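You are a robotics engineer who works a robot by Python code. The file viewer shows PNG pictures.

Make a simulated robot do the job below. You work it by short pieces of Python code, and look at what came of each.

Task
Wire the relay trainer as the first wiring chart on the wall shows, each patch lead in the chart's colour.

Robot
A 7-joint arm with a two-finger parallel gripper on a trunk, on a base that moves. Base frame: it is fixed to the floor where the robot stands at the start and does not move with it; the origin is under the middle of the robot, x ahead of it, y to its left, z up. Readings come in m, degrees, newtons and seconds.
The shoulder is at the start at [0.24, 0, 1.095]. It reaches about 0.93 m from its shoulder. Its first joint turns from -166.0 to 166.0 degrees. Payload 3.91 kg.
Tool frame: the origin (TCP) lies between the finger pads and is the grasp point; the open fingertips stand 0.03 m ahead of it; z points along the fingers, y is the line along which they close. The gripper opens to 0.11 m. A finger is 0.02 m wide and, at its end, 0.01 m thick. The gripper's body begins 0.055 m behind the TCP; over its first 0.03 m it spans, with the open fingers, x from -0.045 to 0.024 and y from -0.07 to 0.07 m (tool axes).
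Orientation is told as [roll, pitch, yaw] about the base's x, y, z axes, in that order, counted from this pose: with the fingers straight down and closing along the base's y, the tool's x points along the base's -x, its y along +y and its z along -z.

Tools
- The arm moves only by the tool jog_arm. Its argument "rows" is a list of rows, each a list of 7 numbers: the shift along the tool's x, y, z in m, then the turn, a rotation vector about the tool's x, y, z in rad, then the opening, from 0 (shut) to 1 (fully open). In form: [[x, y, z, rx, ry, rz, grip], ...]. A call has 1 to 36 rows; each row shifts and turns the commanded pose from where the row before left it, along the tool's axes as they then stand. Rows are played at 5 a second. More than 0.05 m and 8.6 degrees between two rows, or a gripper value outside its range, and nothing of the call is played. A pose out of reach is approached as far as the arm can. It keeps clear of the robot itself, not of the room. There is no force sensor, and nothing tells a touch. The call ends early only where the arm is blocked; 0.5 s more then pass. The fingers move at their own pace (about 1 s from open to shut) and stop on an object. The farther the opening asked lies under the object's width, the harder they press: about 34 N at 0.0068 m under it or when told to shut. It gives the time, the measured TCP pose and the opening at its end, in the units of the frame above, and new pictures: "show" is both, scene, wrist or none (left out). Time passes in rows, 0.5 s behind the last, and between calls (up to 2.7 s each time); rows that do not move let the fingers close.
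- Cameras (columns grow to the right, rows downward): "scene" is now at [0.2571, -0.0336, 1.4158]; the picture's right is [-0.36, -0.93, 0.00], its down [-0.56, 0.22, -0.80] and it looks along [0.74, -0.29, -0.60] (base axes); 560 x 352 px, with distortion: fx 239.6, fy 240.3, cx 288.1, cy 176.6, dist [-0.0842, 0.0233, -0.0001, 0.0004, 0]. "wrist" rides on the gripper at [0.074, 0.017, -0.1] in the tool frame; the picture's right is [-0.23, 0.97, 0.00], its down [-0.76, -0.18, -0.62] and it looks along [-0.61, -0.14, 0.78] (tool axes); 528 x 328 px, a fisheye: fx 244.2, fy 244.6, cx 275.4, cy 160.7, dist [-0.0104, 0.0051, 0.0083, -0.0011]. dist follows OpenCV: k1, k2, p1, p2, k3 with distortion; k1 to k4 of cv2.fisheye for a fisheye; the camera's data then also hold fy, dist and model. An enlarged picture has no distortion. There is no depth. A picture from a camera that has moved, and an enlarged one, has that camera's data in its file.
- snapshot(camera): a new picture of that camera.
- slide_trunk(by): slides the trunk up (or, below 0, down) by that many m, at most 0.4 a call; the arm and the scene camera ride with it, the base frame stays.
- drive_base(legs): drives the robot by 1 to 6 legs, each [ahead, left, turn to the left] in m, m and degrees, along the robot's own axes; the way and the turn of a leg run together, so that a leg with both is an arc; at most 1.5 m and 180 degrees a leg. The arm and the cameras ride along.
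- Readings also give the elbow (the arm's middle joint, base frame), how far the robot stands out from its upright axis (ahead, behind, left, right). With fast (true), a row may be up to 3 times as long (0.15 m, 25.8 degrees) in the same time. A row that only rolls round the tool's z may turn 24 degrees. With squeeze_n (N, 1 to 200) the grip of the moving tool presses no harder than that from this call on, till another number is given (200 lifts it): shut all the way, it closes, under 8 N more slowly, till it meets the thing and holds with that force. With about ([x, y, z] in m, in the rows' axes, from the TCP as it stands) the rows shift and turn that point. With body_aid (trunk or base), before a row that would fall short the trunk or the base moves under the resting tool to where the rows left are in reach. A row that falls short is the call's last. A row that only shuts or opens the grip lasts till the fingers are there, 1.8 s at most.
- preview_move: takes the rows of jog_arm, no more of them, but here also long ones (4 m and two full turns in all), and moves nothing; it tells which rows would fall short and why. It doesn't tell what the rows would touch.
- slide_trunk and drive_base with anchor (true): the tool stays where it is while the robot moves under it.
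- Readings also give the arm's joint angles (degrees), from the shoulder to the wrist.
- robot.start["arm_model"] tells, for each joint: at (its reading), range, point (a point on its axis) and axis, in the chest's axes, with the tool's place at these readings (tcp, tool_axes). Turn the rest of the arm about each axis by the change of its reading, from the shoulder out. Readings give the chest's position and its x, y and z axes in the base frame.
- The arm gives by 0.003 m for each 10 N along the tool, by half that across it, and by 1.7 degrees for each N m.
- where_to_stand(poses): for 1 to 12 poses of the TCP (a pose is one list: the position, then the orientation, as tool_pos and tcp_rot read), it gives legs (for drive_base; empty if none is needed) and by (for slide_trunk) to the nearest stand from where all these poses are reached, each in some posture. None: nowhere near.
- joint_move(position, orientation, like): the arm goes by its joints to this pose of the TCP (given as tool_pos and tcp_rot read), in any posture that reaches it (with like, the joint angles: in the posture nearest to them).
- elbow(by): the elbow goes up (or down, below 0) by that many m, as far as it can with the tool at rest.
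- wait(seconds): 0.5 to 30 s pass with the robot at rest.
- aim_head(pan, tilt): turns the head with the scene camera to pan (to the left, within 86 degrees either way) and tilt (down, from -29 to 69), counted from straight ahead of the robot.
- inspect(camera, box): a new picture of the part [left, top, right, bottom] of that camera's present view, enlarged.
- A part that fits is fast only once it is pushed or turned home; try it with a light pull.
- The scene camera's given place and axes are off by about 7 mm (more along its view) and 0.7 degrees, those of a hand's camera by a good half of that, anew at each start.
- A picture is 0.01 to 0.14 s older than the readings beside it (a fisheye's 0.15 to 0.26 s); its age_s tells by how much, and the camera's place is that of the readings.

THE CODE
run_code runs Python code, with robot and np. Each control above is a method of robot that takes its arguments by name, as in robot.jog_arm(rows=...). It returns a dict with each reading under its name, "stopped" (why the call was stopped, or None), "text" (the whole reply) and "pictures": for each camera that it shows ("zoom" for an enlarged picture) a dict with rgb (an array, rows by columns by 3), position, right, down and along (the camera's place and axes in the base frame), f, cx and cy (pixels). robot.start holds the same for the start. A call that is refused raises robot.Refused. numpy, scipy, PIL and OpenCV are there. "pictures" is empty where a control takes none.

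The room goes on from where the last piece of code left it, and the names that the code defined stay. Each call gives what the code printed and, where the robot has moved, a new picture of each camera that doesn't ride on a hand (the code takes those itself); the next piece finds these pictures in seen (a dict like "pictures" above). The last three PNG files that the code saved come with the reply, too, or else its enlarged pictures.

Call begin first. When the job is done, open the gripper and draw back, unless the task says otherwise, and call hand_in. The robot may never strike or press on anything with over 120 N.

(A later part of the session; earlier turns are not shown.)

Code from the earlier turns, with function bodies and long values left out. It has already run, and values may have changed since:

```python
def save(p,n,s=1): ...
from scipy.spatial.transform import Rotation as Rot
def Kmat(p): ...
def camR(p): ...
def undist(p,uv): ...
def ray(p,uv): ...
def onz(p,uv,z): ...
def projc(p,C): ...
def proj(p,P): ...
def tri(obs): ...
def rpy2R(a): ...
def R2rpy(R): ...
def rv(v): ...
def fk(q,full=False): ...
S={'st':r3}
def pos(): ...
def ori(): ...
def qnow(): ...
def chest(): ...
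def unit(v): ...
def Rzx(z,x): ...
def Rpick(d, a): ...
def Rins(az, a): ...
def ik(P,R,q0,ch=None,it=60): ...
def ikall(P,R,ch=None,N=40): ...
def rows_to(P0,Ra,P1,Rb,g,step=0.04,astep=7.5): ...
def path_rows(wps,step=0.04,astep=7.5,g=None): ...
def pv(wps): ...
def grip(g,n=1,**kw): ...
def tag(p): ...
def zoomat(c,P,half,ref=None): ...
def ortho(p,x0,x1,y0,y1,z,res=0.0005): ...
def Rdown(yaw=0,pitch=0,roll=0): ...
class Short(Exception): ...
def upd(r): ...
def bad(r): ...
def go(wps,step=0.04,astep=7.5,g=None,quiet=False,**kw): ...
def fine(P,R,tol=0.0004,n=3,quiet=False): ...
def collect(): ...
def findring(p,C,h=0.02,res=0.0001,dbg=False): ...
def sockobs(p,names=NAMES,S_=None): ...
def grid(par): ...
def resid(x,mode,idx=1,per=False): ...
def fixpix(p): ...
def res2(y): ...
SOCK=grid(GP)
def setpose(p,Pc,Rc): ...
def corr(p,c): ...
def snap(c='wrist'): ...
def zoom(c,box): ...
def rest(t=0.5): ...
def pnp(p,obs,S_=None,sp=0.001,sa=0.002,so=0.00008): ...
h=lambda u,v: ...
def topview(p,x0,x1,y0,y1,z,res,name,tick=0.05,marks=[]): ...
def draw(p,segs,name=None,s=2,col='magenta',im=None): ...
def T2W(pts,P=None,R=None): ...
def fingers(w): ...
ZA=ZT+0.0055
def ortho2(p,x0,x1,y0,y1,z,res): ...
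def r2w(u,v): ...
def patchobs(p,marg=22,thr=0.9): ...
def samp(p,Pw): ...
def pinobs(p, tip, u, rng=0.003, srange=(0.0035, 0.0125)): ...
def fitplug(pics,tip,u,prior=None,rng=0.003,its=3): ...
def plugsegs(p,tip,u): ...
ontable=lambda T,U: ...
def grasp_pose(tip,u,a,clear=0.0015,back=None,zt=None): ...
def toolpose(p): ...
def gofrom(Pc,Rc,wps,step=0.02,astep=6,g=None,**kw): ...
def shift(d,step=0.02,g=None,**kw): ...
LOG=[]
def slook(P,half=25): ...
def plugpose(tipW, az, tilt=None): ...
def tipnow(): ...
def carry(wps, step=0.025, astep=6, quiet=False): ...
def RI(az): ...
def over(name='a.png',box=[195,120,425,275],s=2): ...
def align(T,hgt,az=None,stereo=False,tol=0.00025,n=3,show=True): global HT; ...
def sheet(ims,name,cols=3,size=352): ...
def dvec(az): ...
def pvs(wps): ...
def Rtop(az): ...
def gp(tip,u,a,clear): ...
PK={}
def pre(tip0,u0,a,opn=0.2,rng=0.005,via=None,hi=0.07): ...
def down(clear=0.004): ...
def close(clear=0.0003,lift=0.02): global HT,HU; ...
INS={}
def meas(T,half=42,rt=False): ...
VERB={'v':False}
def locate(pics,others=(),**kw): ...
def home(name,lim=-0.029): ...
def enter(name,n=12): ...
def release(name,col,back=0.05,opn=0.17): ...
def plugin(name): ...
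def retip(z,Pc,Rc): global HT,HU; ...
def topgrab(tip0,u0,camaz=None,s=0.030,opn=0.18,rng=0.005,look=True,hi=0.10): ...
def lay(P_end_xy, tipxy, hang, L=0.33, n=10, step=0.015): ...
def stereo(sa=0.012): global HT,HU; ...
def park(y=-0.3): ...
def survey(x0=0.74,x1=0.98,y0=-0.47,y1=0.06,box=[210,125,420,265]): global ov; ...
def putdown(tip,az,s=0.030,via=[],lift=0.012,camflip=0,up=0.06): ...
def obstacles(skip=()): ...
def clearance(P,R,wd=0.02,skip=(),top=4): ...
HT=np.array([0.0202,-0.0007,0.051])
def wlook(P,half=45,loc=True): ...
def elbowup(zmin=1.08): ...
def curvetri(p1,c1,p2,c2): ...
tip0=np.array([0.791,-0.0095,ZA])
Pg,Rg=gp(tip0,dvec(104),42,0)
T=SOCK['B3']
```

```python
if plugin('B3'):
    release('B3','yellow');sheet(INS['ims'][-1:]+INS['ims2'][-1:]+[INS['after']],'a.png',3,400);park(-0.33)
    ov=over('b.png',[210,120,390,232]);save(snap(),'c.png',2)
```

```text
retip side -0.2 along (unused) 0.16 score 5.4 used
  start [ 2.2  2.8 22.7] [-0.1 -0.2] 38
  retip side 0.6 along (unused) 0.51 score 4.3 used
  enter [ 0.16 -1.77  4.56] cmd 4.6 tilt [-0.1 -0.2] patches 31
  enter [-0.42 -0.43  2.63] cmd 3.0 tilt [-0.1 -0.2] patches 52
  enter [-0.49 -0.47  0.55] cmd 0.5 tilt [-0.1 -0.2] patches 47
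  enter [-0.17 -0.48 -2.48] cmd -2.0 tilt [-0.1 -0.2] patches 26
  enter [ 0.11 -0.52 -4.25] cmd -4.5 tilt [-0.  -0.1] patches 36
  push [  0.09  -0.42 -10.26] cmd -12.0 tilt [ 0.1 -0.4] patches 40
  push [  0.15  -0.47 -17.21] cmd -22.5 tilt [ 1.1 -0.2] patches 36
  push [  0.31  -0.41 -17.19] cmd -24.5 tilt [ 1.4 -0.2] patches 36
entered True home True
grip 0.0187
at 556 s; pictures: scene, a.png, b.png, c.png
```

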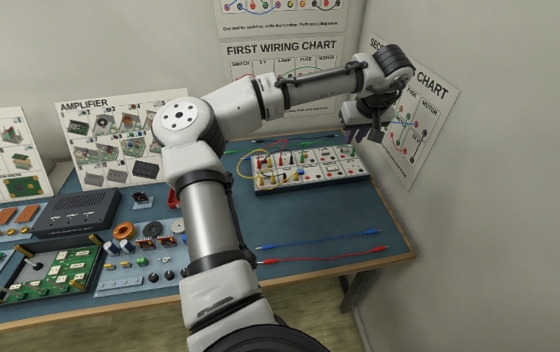

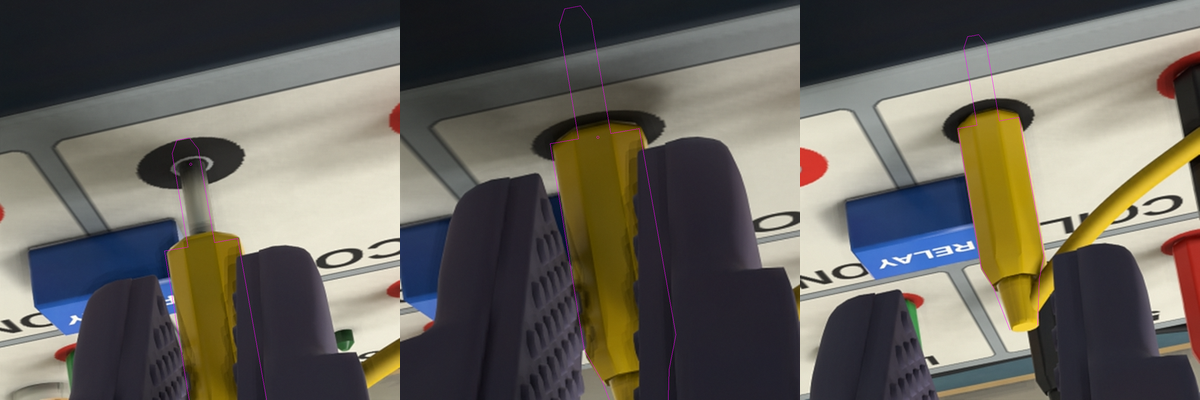

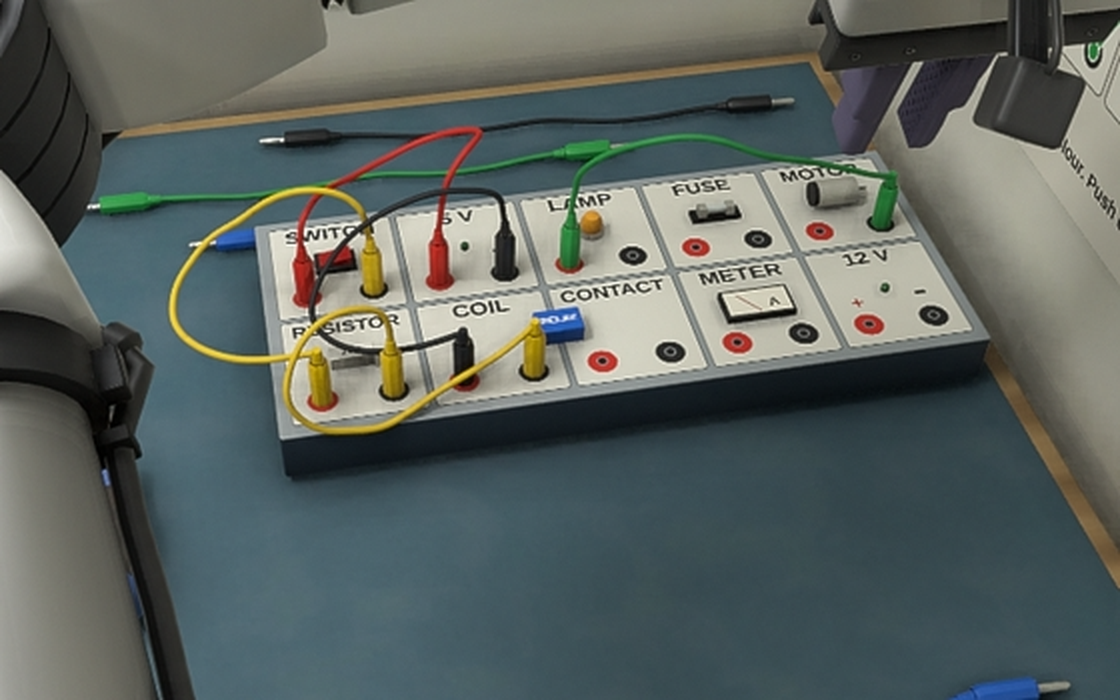

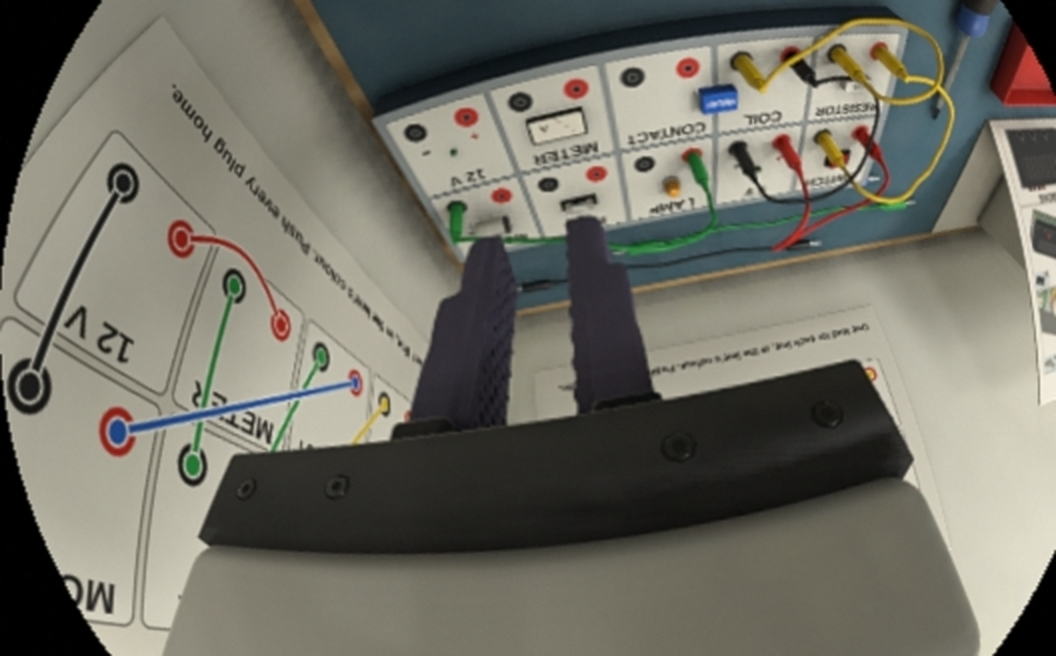

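```python
pre([0.7505,-0.408],dvec(268),35,opn=0.19,via=[([0.79,-0.33,0.98],Rpick(dvec(250),60))]);down()
sheet([PK['im'],PK['im2']],'a.png',2,600);save(PK['w'],'b.png',2)
```

```text
at [ 0.7491 -0.3558  0.8566] err mm [-3.2  0.4  0.6] deg [ 0.1 -0.   0.3] w 0.0208 q [ -49   59   96  127  -77  -51 -161] elb [0.64 0.15 0.91]
plug [ 0.7507 -0.4089  0.8081] az -90.8 score 6.7
plug moved mm [ 0.  -0.1  0. ] az -90.8 score 6.3 corner mm cam 4.6 tcp 2.8 in tool [0.0096 0.0016 0.0562] [ 0.5756 -0.0035  0.8177]
at 563 s; pictures: scene, a.png, b.png
```

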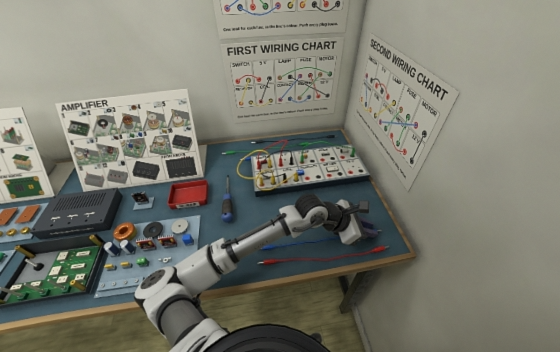

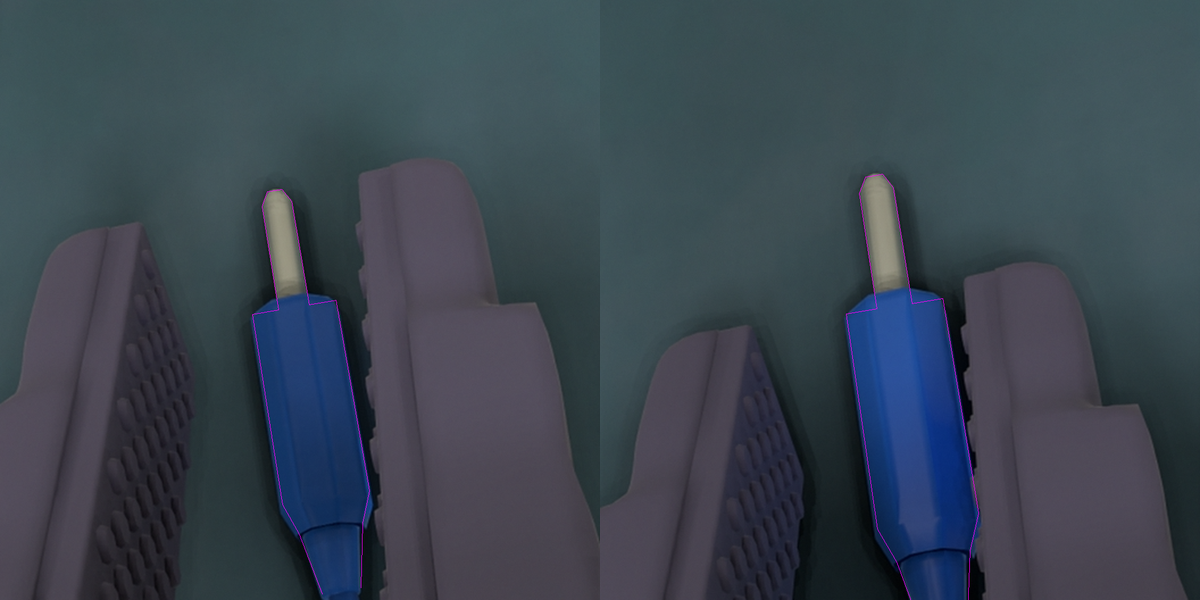

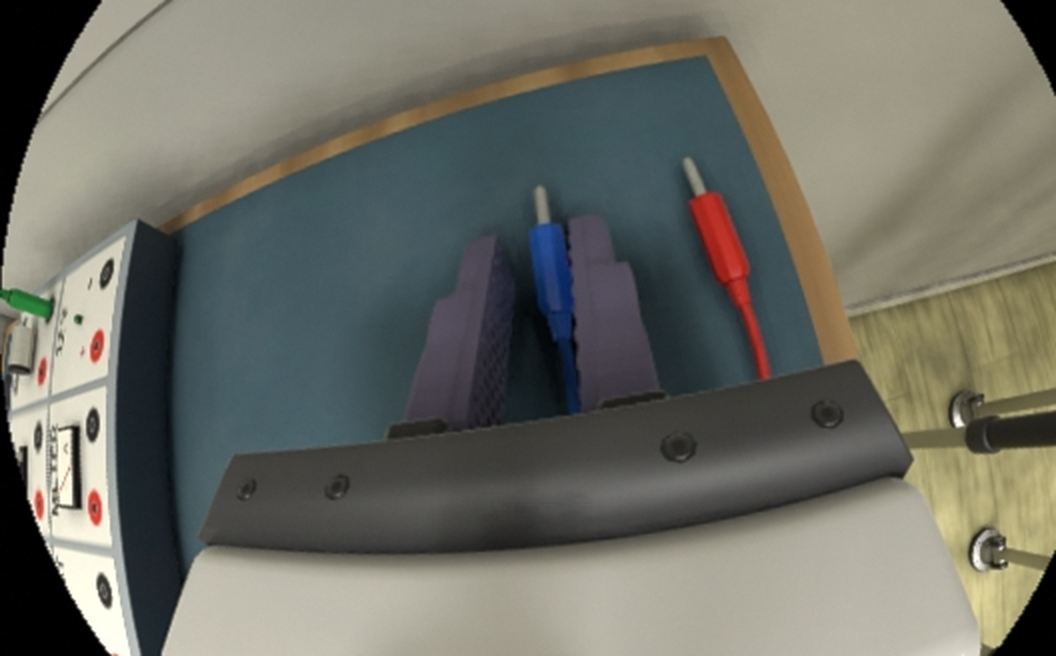

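```python
def pre(tip0,u0,a,opn=0.2,rng=0.005,via=None,hi=0.07):
    tip0=np.array([tip0[0],tip0[1],ZA]);u0=unit([u0[0],u0[1],0])
    Pg,Rg=gp(tip0,u0,a,0.0)
    for v in (via or []): go([v],g=opn,quiet=True);elbowup(1.12)
    go([(Pg+[0,0,hi],Rg)],g=opn,quiet=True);elbowup(1.06)
    go([(Pg+[0,0,0.028],Rg,0.015)])
    w,z=wlook(tip0-u0*0.02,48)
    tip,u,rs,ob=fitplug([z],tip0,u0,ontable,rng=rng);print('plug',tip,'az',np.degrees(np.arctan2(u[1],u[0])).round(1),'score',round(float(ob[0]['sc']),1))
    PK.update(tip=tip,u=u,a=a,w=w,im=draw(z,plugsegs(z,tip,u)))
    if ob[0]['sc']<3: PK['im'].save('a.png');raise Exception('poor fit')
shift([0,0,0.03],0.01)
pre(PK['tip'],PK['u'],35,opn=0.19,hi=0.04);down()
close();stereo()
sheet([PK['im3'],PK['im4'],PK['im5']],'c.png',3,400)
print(S['st']['elbow'],S['st']['joint angles'])
```

```text
elbow [0.7  0.16 1.06] q [ -43   86  107  128  -85  -24 -170]
at [ 0.749  -0.3568  0.8559] err mm [-2.5  0.4 -0.1] deg [ 0.1 -0.1 -0.1] w 0.0208 q [ -43   85  108  127  -83  -24 -170] elb [0.7  0.16 1.05]
plug [ 0.7508 -0.409   0.8081] az -90.8 score 6.8
plug moved mm [-0.1 -0.2  0. ] az -90.8 score 6.2 corner mm cam 4.9 tcp 2.8 in tool [ 0.01   -0.0002  0.0574] [0.5745 0.0057 0.8185]
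grip 0.0135
grip 0.0096
held (bench) [ 0.0131 -0.0001  0.0536] [ 0.5719 -0.0044  0.8203] angle 34.9
held (stereo) [0.0134 0.0001 0.0526] [ 0.5714 -0.0049  0.8206] max res 1.2 scores [5.6, 4.9] patches 86 used
[0.7009, 0.1592, 1.052] [-42.5, 84.5, 109.6, 126.2, -83.4, -23.0, -168.3]
at 575 s; pictures: scene, c.png
```

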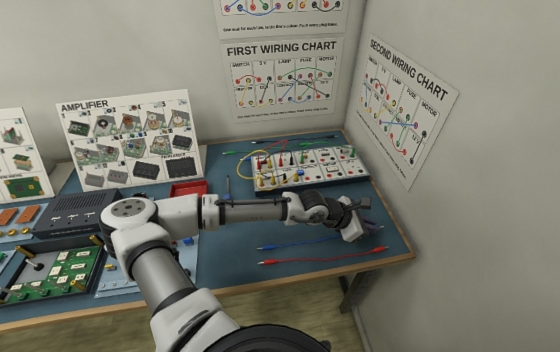

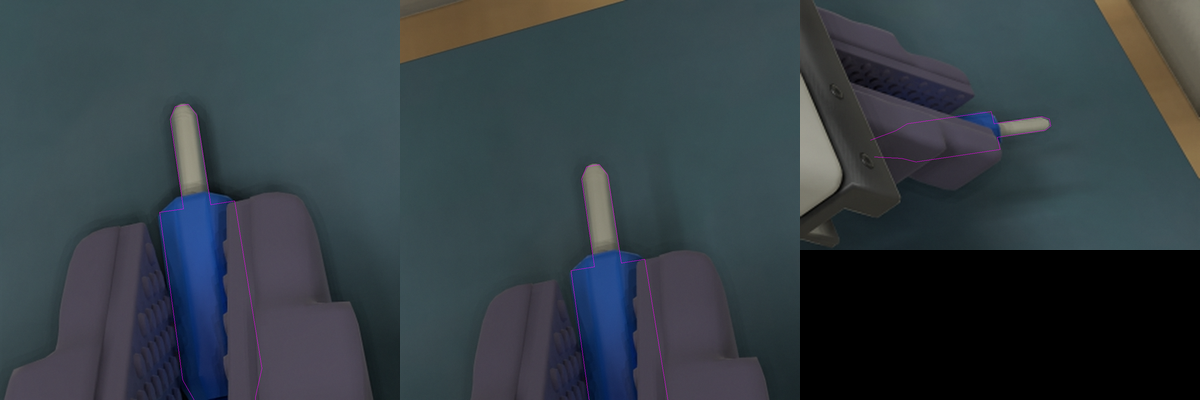

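```python
_carry=carry
def checkpath(wps,lim=0.0):
    R=ori();T_=tipnow();worst=(999,)
    for wp in wps:
        T1=np.array(wp[0],float);R1=wp[1] if wp[1] is not None else R
        w_=Rot.from_matrix(R.T@R1).as_rotvec();n=max(2,int(np.linalg.norm(T1-T_)/0.015),int(np.degrees(np.linalg.norm(w_))/8))
        for i in range(1,n+1):
            Ra=R@rv(w_*i/n);tp=T_+(T1-T_)*i/n;c=clearance(tp-Ra@HT,Ra,0.011,top=1)[0]
            if c[0]<worst[0]: worst=c+(tp.round(3),)
        T_,R=T1,R1
    return worst
def carry(wps,step=0.015,astep=6,quiet=False,lim=3):
    c=checkpath(wps);print('path clearance',c)
    if c[0]<lim: raise Exception('too tight')
    _carry(wps,step,astep,quiet)
Rnow=ori()
carry([([0.875,-0.445,0.838],rv([0,0,np.radians(-15)])@Rnow)],step=0.012)
T=SOCK['T6']
carry([([0.885,-0.36,0.862],None),([0.92,-0.33,0.868],RI(190)),([0.99,-0.312,0.868],RI(188)),(T+[0,0,0.025],None)]);rest()
over('a.png',[220,130,420,255]);save(snap(),'b.png',2)
```

```text
path clearance (16.7, 'trainer', 'box', array([ 0.875, -0.445,  0.838]))
tip [ 0.8752 -0.444   0.8366] w 0.0096 q [ -27   73   91   89 -119  -53 -120] elb [0.74 0.07 0.99]
path clearance (19.6, 'trainer', 'box', array([ 0.877, -0.427,  0.842]))
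tip [ 1.0471 -0.3091  0.863 ] w 0.0096 q [-13 104 107  88 -68 -71 -90] elb [ 0.76 -0.01  1.17]
at 585 s; pictures: scene, a.png, b.png
```

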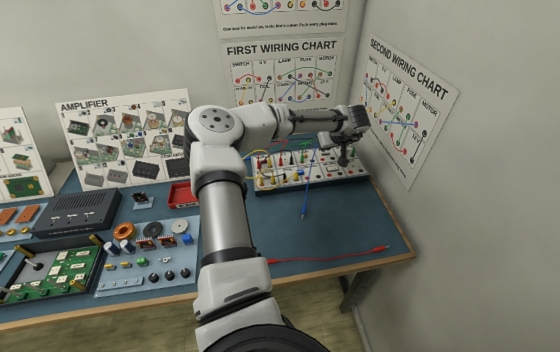

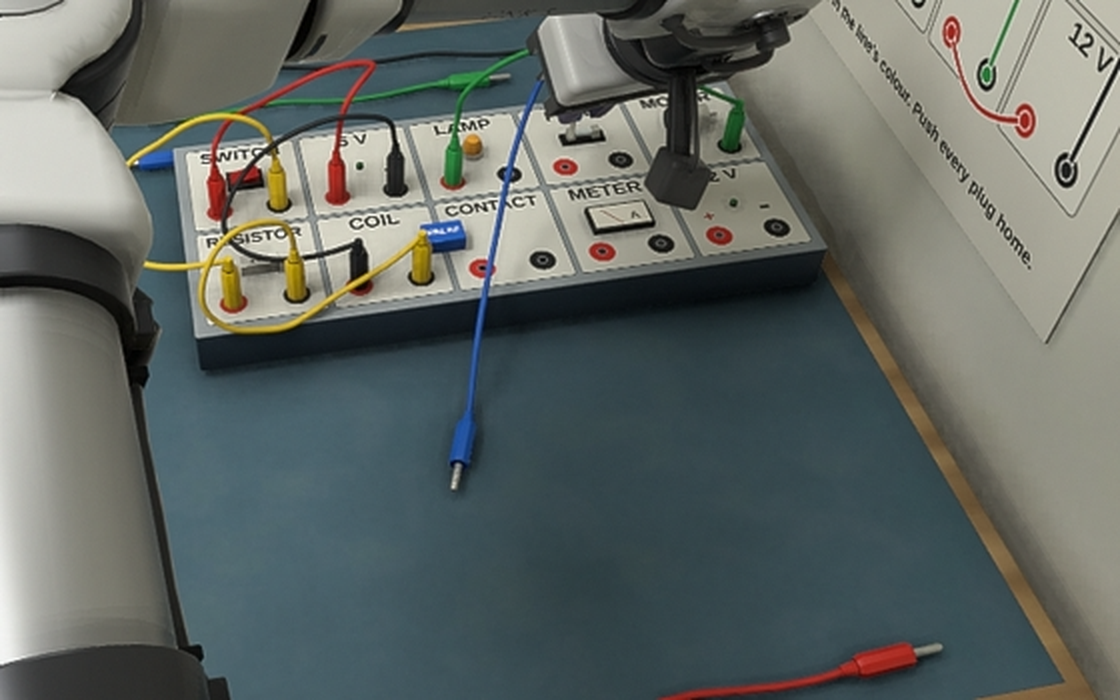

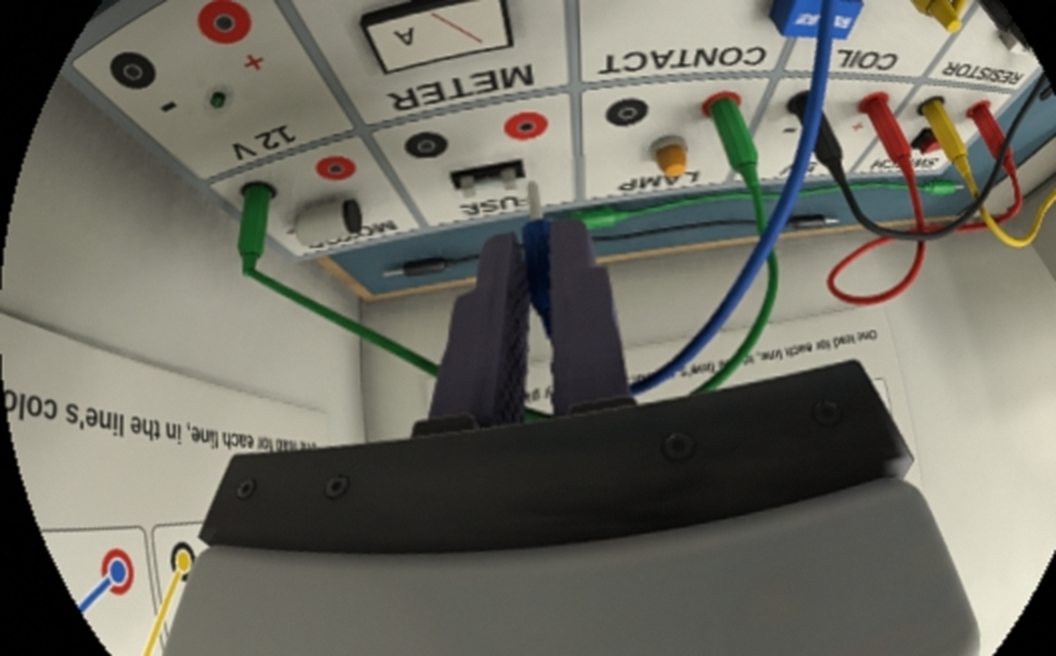

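```python
def park(y=-0.05,x=0.86,z=1.12):
    shift([-0.04,0.01,0.05],0.02);go([([0.93,pos()[1]*0.7+0.3*y,1.04],Rins(180,20)),([x,y,z],None)],quiet=True);rest()
if plugin('T6'):
    release('T6','blue');sheet(INS['ims'][-1:]+INS['ims2'][-1:]+[INS['after']],'a.png',3,400);park();survey()
```

```text
retip side 0.05 along (unused) 0.14 score 5.3 used
  start [-0.6 -1.  25.6] [ 0.2 -0. ] 54
  retip side -0.05 along (unused) 1.08 score 3.9 used
  enter [-0.85  0.17  4.81] cmd 4.8 tilt [-0.2  0.1] patches 52
  enter [-0.81  0.16  3.81] cmd 3.0 tilt [-0.2  0.1] patches 51
  enter [0.17 0.   0.72] cmd 0.5 tilt [-0.2  0.1] patches 49
  enter [ 0.17 -0.01 -1.33] cmd -2.0 tilt [-0.2  0.1] patches 51
  enter [-0.06 -0.09 -3.63] cmd -4.5 tilt [-0.4  0.1] patches 49
  push [ -0.01  -0.14 -10.23] cmd -12.0 tilt [-0.5  0.3] patches 42
  push [ -0.02  -0.12 -17.06] cmd -22.5 tilt [0.1 0.2] patches 43
  push [  0.03  -0.14 -17.1 ] cmd -24.5 tilt [0.5 0.1] patches 41
entered True home True
grip 0.0188
at 603 s; pictures: scene, a.png, b.png, c.png
```

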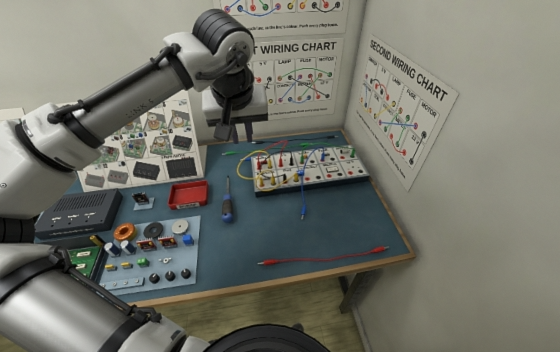

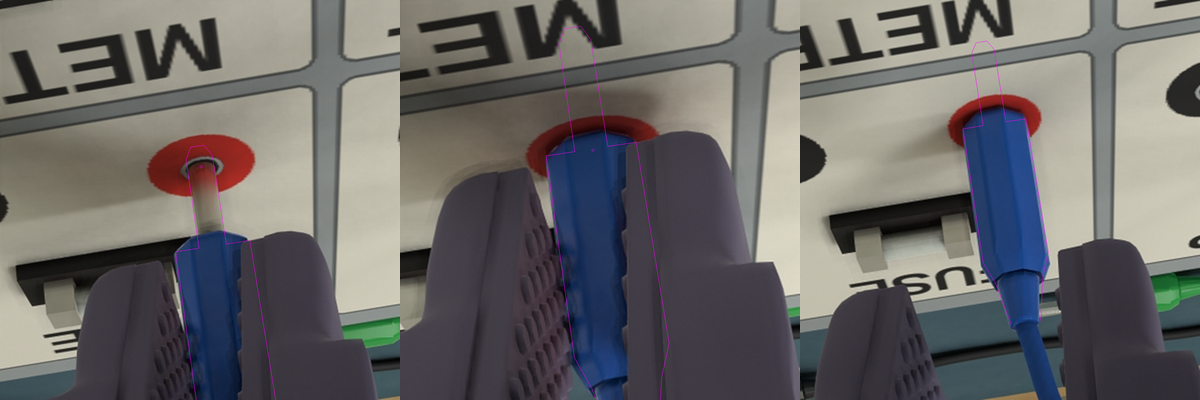

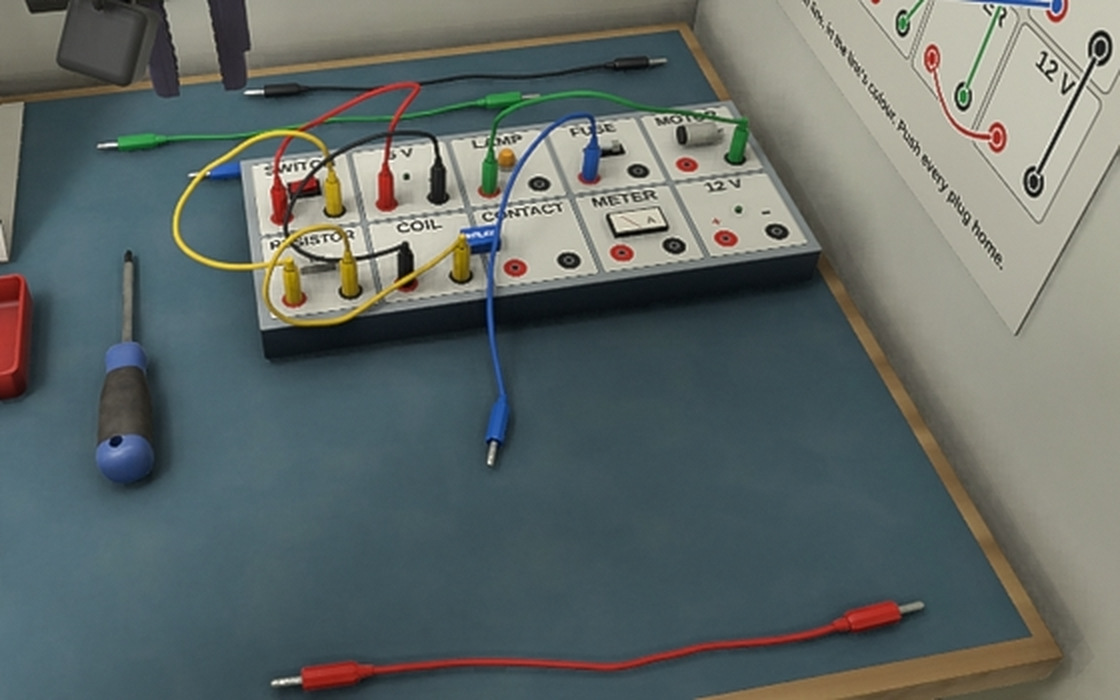

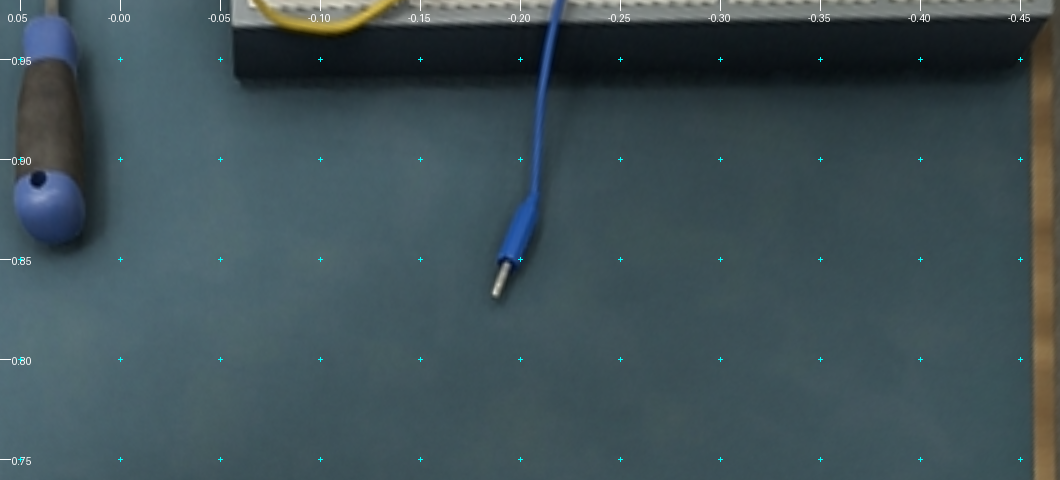

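```python
for tip_,az_ in (([0.8315,-0.187],158),([0.82,-0.245],165),([0.82,-0.26],180)):
  for a in (46,50):
    Pg,Rg=gp(np.r_[tip_,ZA],dvec(az_),a,0);print(tip_,az_,a,clearance(Pg,Rg,top=3),pvs([(Pg+[0,0,0.14],Rg),(Pg,Rg)])[:60])
```

```text
[0.8315, -0.187] 158 46 [(-4.0, 'B3', 'body'), (4.8, 'trainer', 'box'), (9.5, 'relay', 'box')] ok
[0.8315, -0.187] 158 50 [(3.3, 'B3', 'body'), (10.6, 'B2', 'body'), (11.1, 'trainer', 'box')] ok
[0.82, -0.245] 165 46 [(4.8, 'trainer', 'box'), (19.3, 'B3', 'body'), (25.2, 'relay', 'flange')] ok
[0.82, -0.245] 165 50 [(11.1, 'trainer', 'box'), (21.7, 'B3', 'body'), (32.3, 'relay', 'box')] ok
[0.82, -0.26] 180 46 [(4.8, 'trainer', 'box'), (9.5, 'B3', 'body'), (18.2, 'relay', 'box')] ok
[0.82, -0.26] 180 50 [(11.1, 'trainer', 'box'), (17.4, 'B3', 'body'), (26.1, 'relay', 'box')] ok
at 603 s; pictures: scene
```

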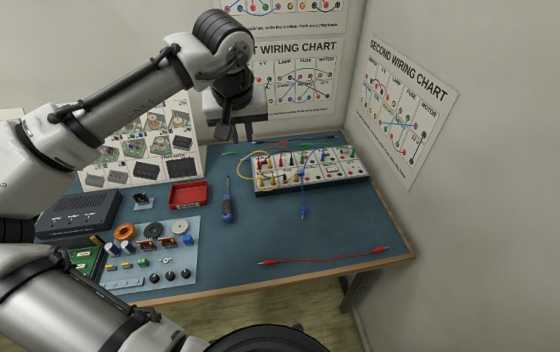

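```python
def relocate_and_pre(tip0,az0,tipN,azN,a,hi=0.14):
    tipN=np.r_[tipN[:2],ZA];Pg,Rg=gp(tipN,dvec(azN),a,0);print(clearance(Pg,Rg))
    if not topgrab(tip0,dvec(az0),hi=hi): PK['im'].save('a.png');raise Exception('no grip')
    putdown(tipN,azN)
    print(pvs([(Pg+[0,0,0.09],Rg),(Pg,Rg)]))
    pre(tipN,dvec(azN),a,opn=0.19,via=[(Pg+[0,0,0.10],Rg)]);down()
    sheet([PK['im'],PK['im2']],'a.png',2,600);save(PK['w'],'b.png',2)
relocate_and_pre([0.8315,-0.187],158,[0.82,-0.245],165,47)
```

```text
[(6.4, 'trainer', 'box'), (19.8, 'B3', 'body'), (27.0, 'relay', 'flange'), (31.6, 'meter', 'box')]
at [ 0.8605 -0.1971  0.8675] err mm [ 1.2  1.1 -1.1] deg [-0.2 -0.1  0.1] w 0.0197 q [-38  92  94 111 -90 -86 -50] elb [0.72 0.14 1.1 ]
plug [ 0.8279 -0.1805  0.8081] 142.2 score 1.0
poor fit
Traceback (most recent call last):
  File "code86", line 9, in <module>
    relocate_and_pre([0.8315,-0.187],158,[0.82,-0.245],165,47)
    ~~~~~~~~~~~~~~~~^^^^^^^^^^^^^^^^^^^^^^^^^^^^^^^^^^^^^^^^^^
  File "code86", line 4, in relocate_and_pre
    if not topgrab(tip0,dvec(az0),hi=hi): PK['im'].save('a.png');raise Exception('no grip')
                                                                 ^^^^^^^^^^^^^^^^^^^^^^^^^^
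Exception: no grip
at 607 s; pictures: scene, a.png
```

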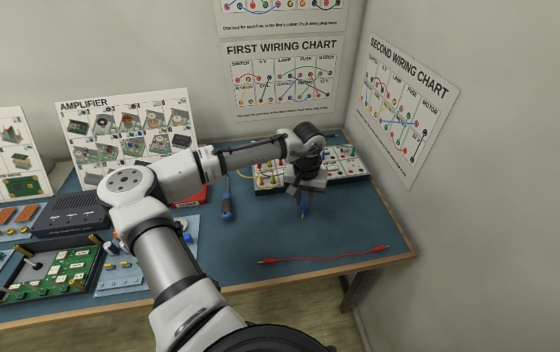

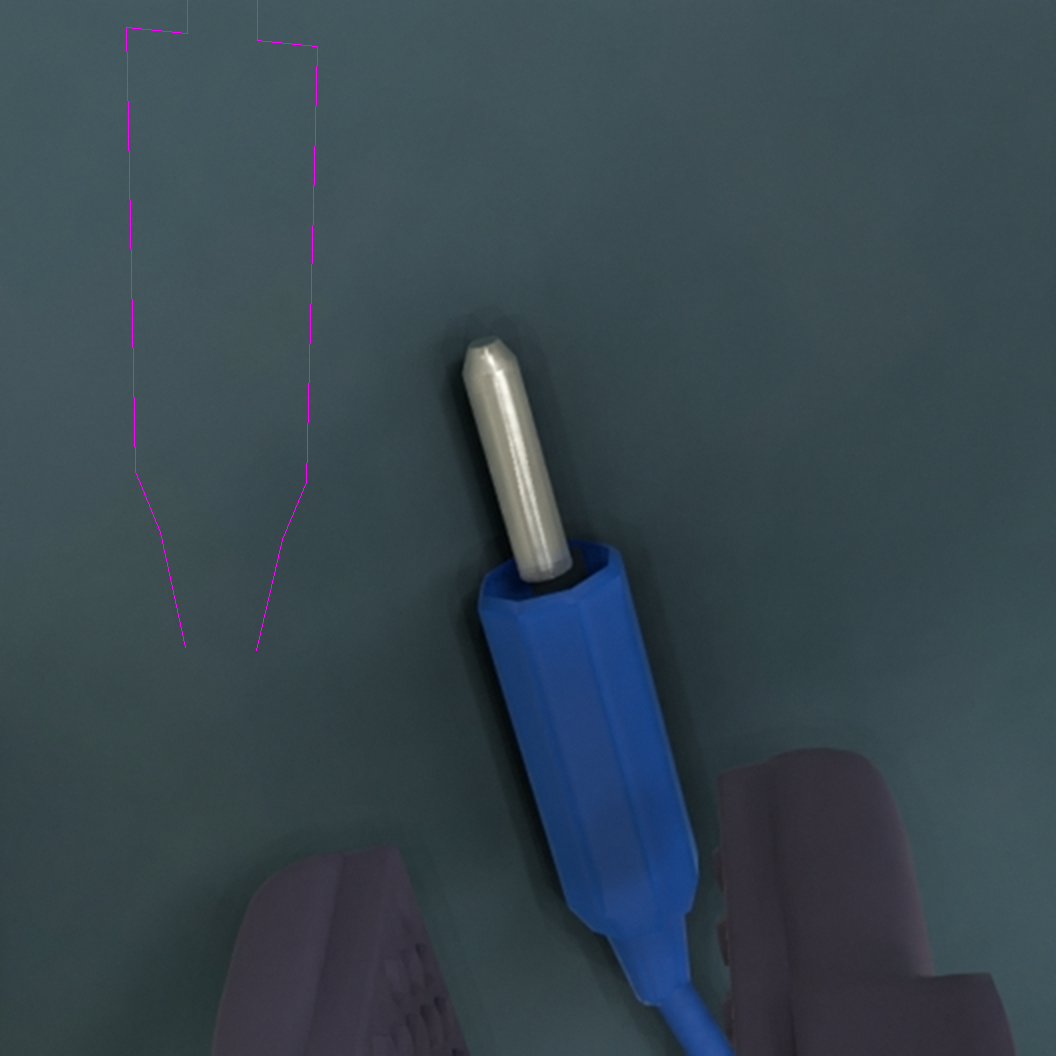

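```python
w=PK['w'];print('patches',w['n'],'tool from camera minus reading',toolpose(w)[0]-pos(),np.degrees(Rot.from_matrix(toolpose(w)[1]@ori().T).as_rotvec()))
def locate(pics,others=(),marg=50,sp=0.001,sa=0.003):
    allp=list(pics)+list(others);Pp,Rp=np.array(pics[0]['position']),camR(pics[0])
    def undo():
        for p in allp:setpose(p,Pp,Rp)
        return 0
    for it,mg in enumerate((marg,6)):
        o=[]
        for p in pics:o+=patchobs(p,mg,0.85 if it==0 else 0.9)
        if it==0:
            # keep only matches that the prior pose explains to 1.6 degrees
            o=[t for t in o if np.degrees(np.arccos(min(1,unit(Rp.T@(t[2]-Pp))@t[1])))<1.6]
        if len({t[0] for t in o})<4: return undo()
        Pc,Rc,d,e=pnp(setpose({},Pp,Rp),o,{t[0]:t[2] for t in o},sp=sp,sa=sa,so=0.00008)
        if np.linalg.norm(d[:3])>5.5*sp or np.degrees(np.linalg.norm(d[3:]))>0.9:
            print('locate rejected',(d[:3]*1000).round(1),np.degrees(d[3:]).round(2),len(o));return undo()
        for p in allp:setpose(p,Pc,Rc)
    if VERB['v']: print('locate',pics[0].get('cam'),len(o),(d[:3]*1000).round(1),np.degrees(d[3:]).round(2),round(e*1000,3))
    p=pics[0]
    if len(o)>=12 and 'raw' in p: LOG.append((p['cam'],p['raw'],(Pc,Rc),p['P'],p['R'],len(o)))
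    return len(o)
VERB['v']=True
w,z=wlook(np.array([0.85,-0.195,ZA]),50);print(w['n']);VERB['v']=False
tip,u,rs,ob=fitplug([z],np.array([0.8315,-0.187,ZA]),dvec(158),ontable,rng=0.005);print(tip,u,ob[0]['sc']);draw(z,plugsegs(z,tip,u),'a.png',s=1)
```

```text
patches 1 tool from camera minus reading [ 0.0344 -0.002  -0.0158] [ 0.4925 -0.1369  4.7122]
locate wrist 4 [-1.   0.2 -0. ] [0.07 0.04 0.04] 0.037
4
[ 0.8329 -0.187   0.8081] [-0.9272  0.3747 -0.    ] 7.4253817
at 608 s; pictures: scene, a.png
```

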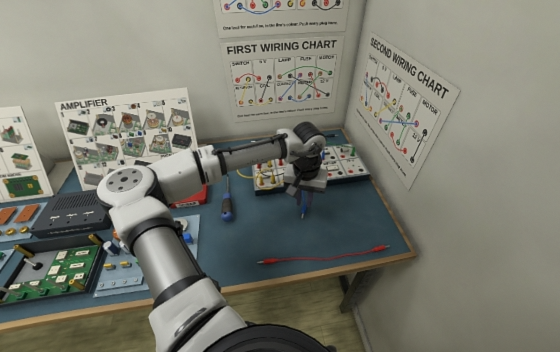

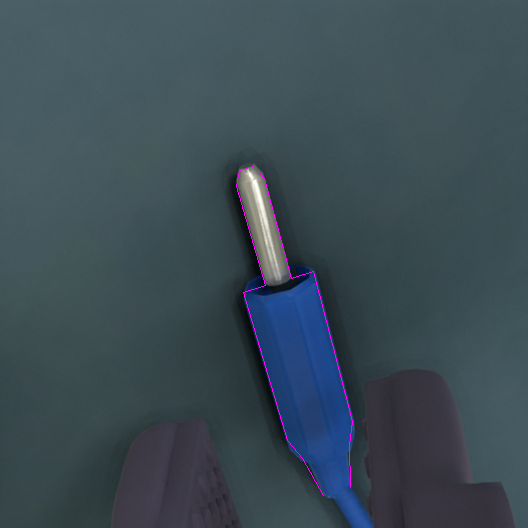

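```python
relocate_and_pre([0.8329,-0.187],158,[0.82,-0.245],165,47,hi=0.04)
```

```text
[(6.4, 'trainer', 'box'), (19.8, 'B3', 'body'), (27.0, 'relay', 'flange'), (31.6, 'meter', 'box')]
at [ 0.8595 -0.1989  0.8688] err mm [-1.2 -0.7  0.2] deg [-0.1  0.   0. ] w 0.0197 q [-38  92  94 110 -90 -86 -50] elb [0.72 0.13 1.1 ]
plug [ 0.8322 -0.1873  0.8081] 158.0 score 7.1
grip 0.0136
grip 0.0096
at [ 0.85   -0.2515  0.8323] err mm [ 1.   1.3 -2.1] deg [ 0.1  0.1 -0.2] w 0.0096 q [-30  87  97 108 -85 -84 -63] elb [0.74 0.09 1.08]
grip 0.0189
ok
at [ 0.8679 -0.2568  0.8615] err mm [0.3 1.  2.2] deg [-0.1 -0.3  0. ] w 0.0206 q [ -10   91  108   66 -126 -107  -40] elb [ 0.78 -0.03  1.11]
plug [ 0.8216 -0.2449  0.8081] az 167.3 score 6.9
plug moved mm [ 2.7 -0.5  0. ] az 167.3 score 7.2 corner mm cam 2.7 tcp 2.4 in tool [0.0181 0.0003 0.0523] [ 0.7336 -0.      0.6796]
at 624 s; pictures: scene, a.png, b.png
```

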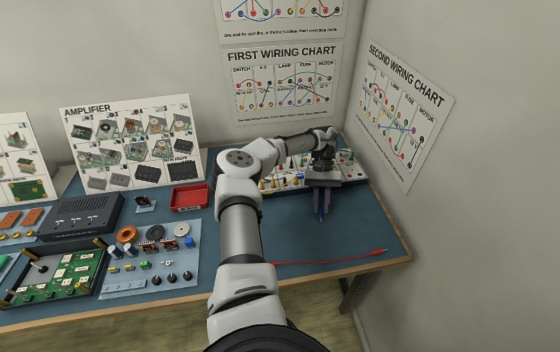

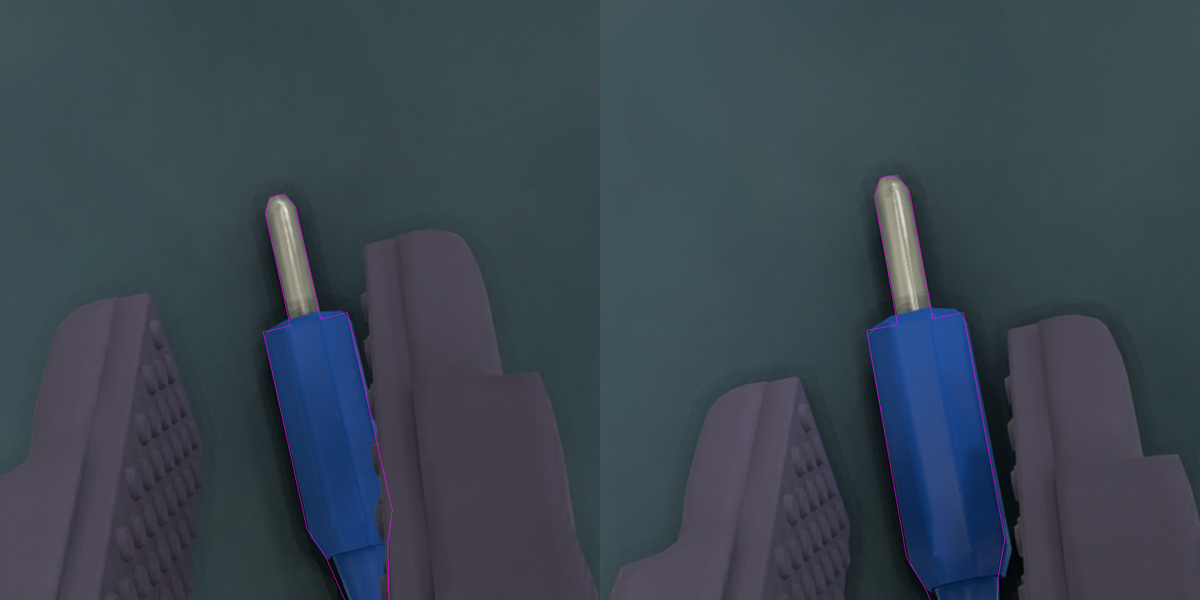

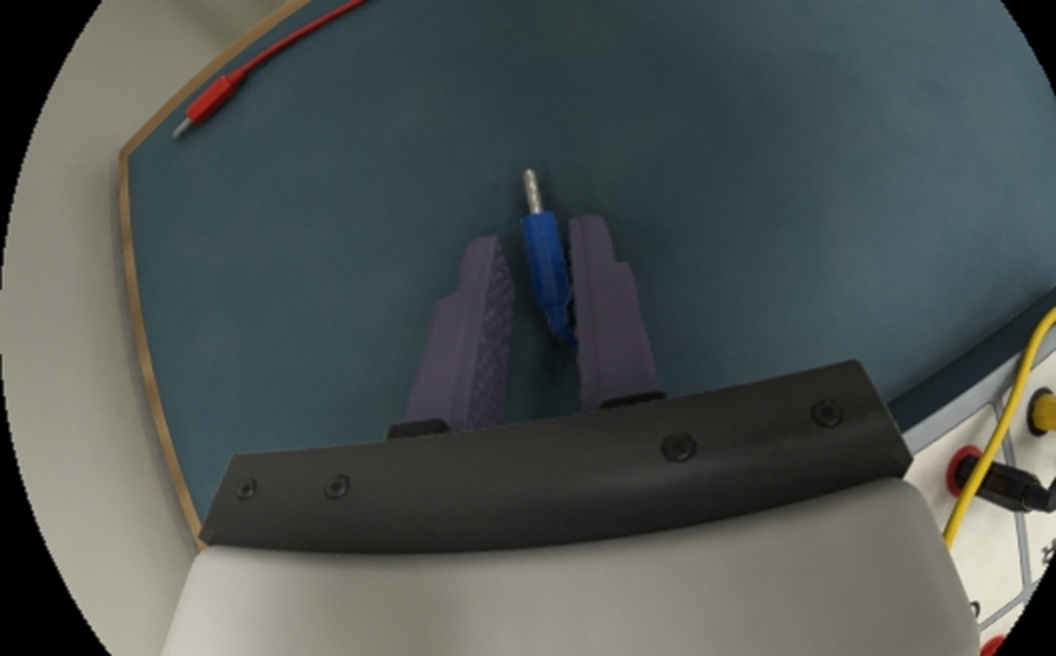

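```python
close(lift=0.04);stereo()
sheet([PK['im3'],PK['im4'],PK['im5']],'c.png',3,400)
T=SOCK['B4'];print(clearance(*plugpose(T-[0,0,0.017],182)))
carry([([0.85,-0.245,0.875],None),([0.905,-0.235,0.878],RI(182)),(T+[0,0,0.022],None)]);rest()
over('a.png',[220,130,420,255]);save(snap(),'b.png',2)
```

```text
grip 0.0136
grip 0.0098
held (bench) [ 0.0202 -0.0005  0.0516] [ 0.7266 -0.0108  0.687 ] angle 46.6
held (stereo) [ 0.0206 -0.0003  0.0505] [ 0.7264 -0.0109  0.6871] max res 1.1 scores [5.8, 5.8] patches 24 used
[(4.3, 'trainer', 'fingerB'), (10.6, 'B3', 'fA2'), (11.1, 'relay', 'fingerA'), (44.9, 'B2', 'fA2')]
path clearance (21.9, 'B3', 'fingerA', array([ 0.967, -0.233,  0.86 ]))
tip [ 0.9652 -0.2345  0.8613] w 0.0095 q [ -30  104  107  119  -46  -75 -104] elb [0.73 0.09 1.18]
at 634 s; pictures: scene, c.png, a.png, b.png
```

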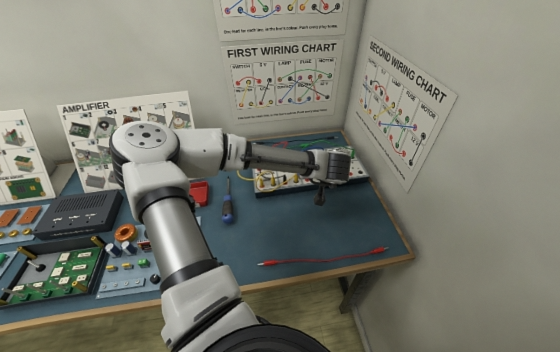

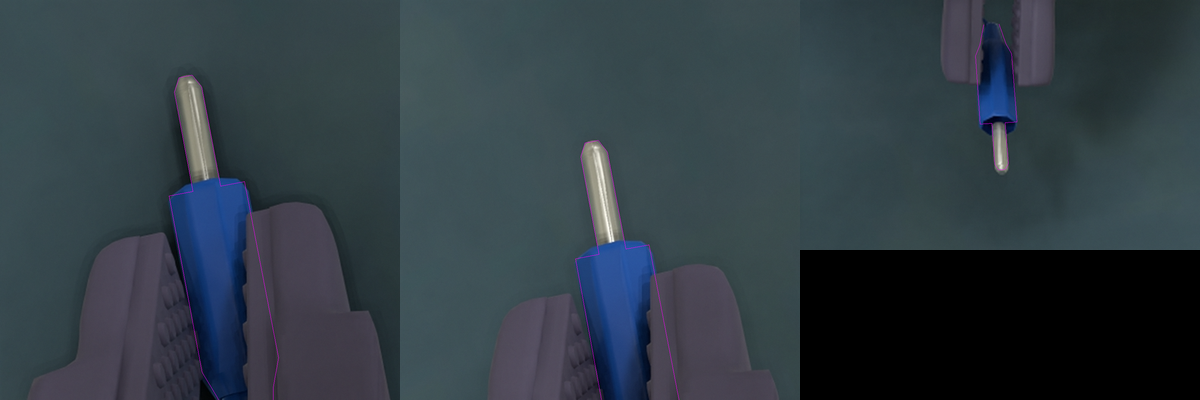

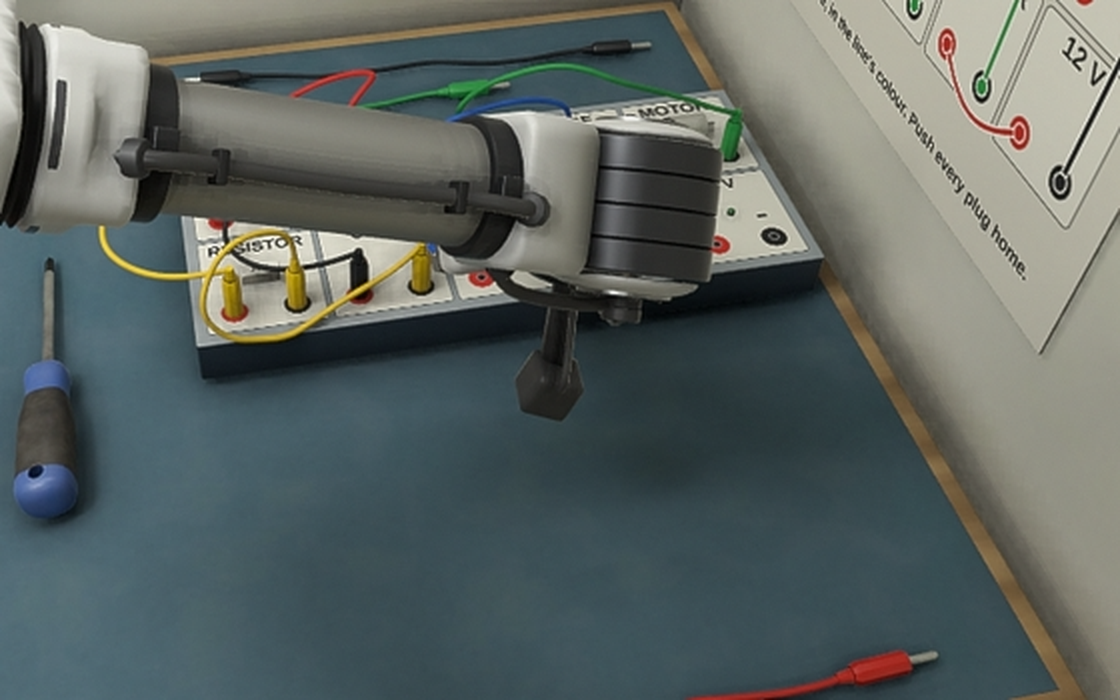

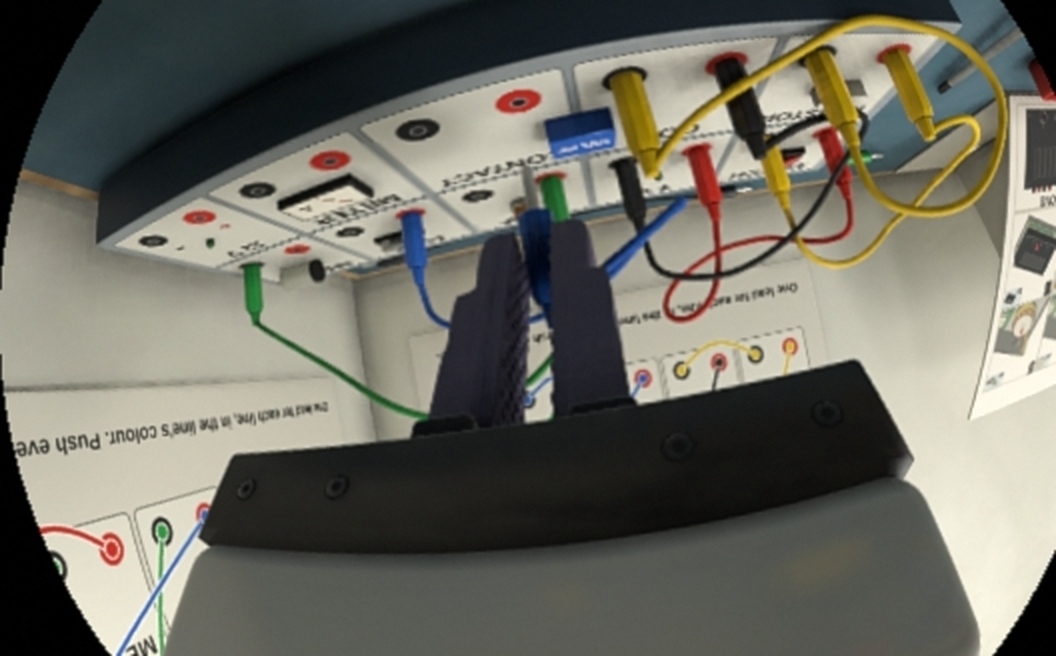

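```python
if plugin('B4'):
    release('B4','blue');sheet(INS['ims'][-1:]+INS['ims2'][-1:]+[INS['after']],'a.png',3,400);park()
    ov=over('b.png',[220,120,390,226]);save(snap(),'c.png',2)
```

```text
retip side -0.45 along (unused) 0.09 score 4.3 used
  start [-0.8 -1.6 25.2] [0.1 0. ] 77
  retip side 0.15 along (unused) 0.94 score 5.3 used
  enter [0.71 1.93 2.44] cmd 2.4 tilt [0.1 0.1] patches 62
  enter [ 0.19 -0.49  1.51] cmd 1.5 tilt [0.1 0. ] patches 43
  enter [ 0.08 -0.34 -0.88] cmd -1.0 tilt [0.1 0.1] patches 42
  enter [-0.8   0.16 -3.78] cmd -3.5 tilt [0.2 0. ] patches 40
  push [ -0.63  -0.11 -10.32] cmd -12.0 tilt [0.4 0.3] patches 20
  push [ -0.42  -0.25 -16.8 ] cmd -22.5 tilt [ 1. -0.] patches 20
  push [ -0.3   -0.2  -16.88] cmd -24.5 tilt [ 1.4 -0. ] patches 18
entered True home True
grip 0.0187
at 651 s; pictures: scene, a.png, b.png, c.png
```

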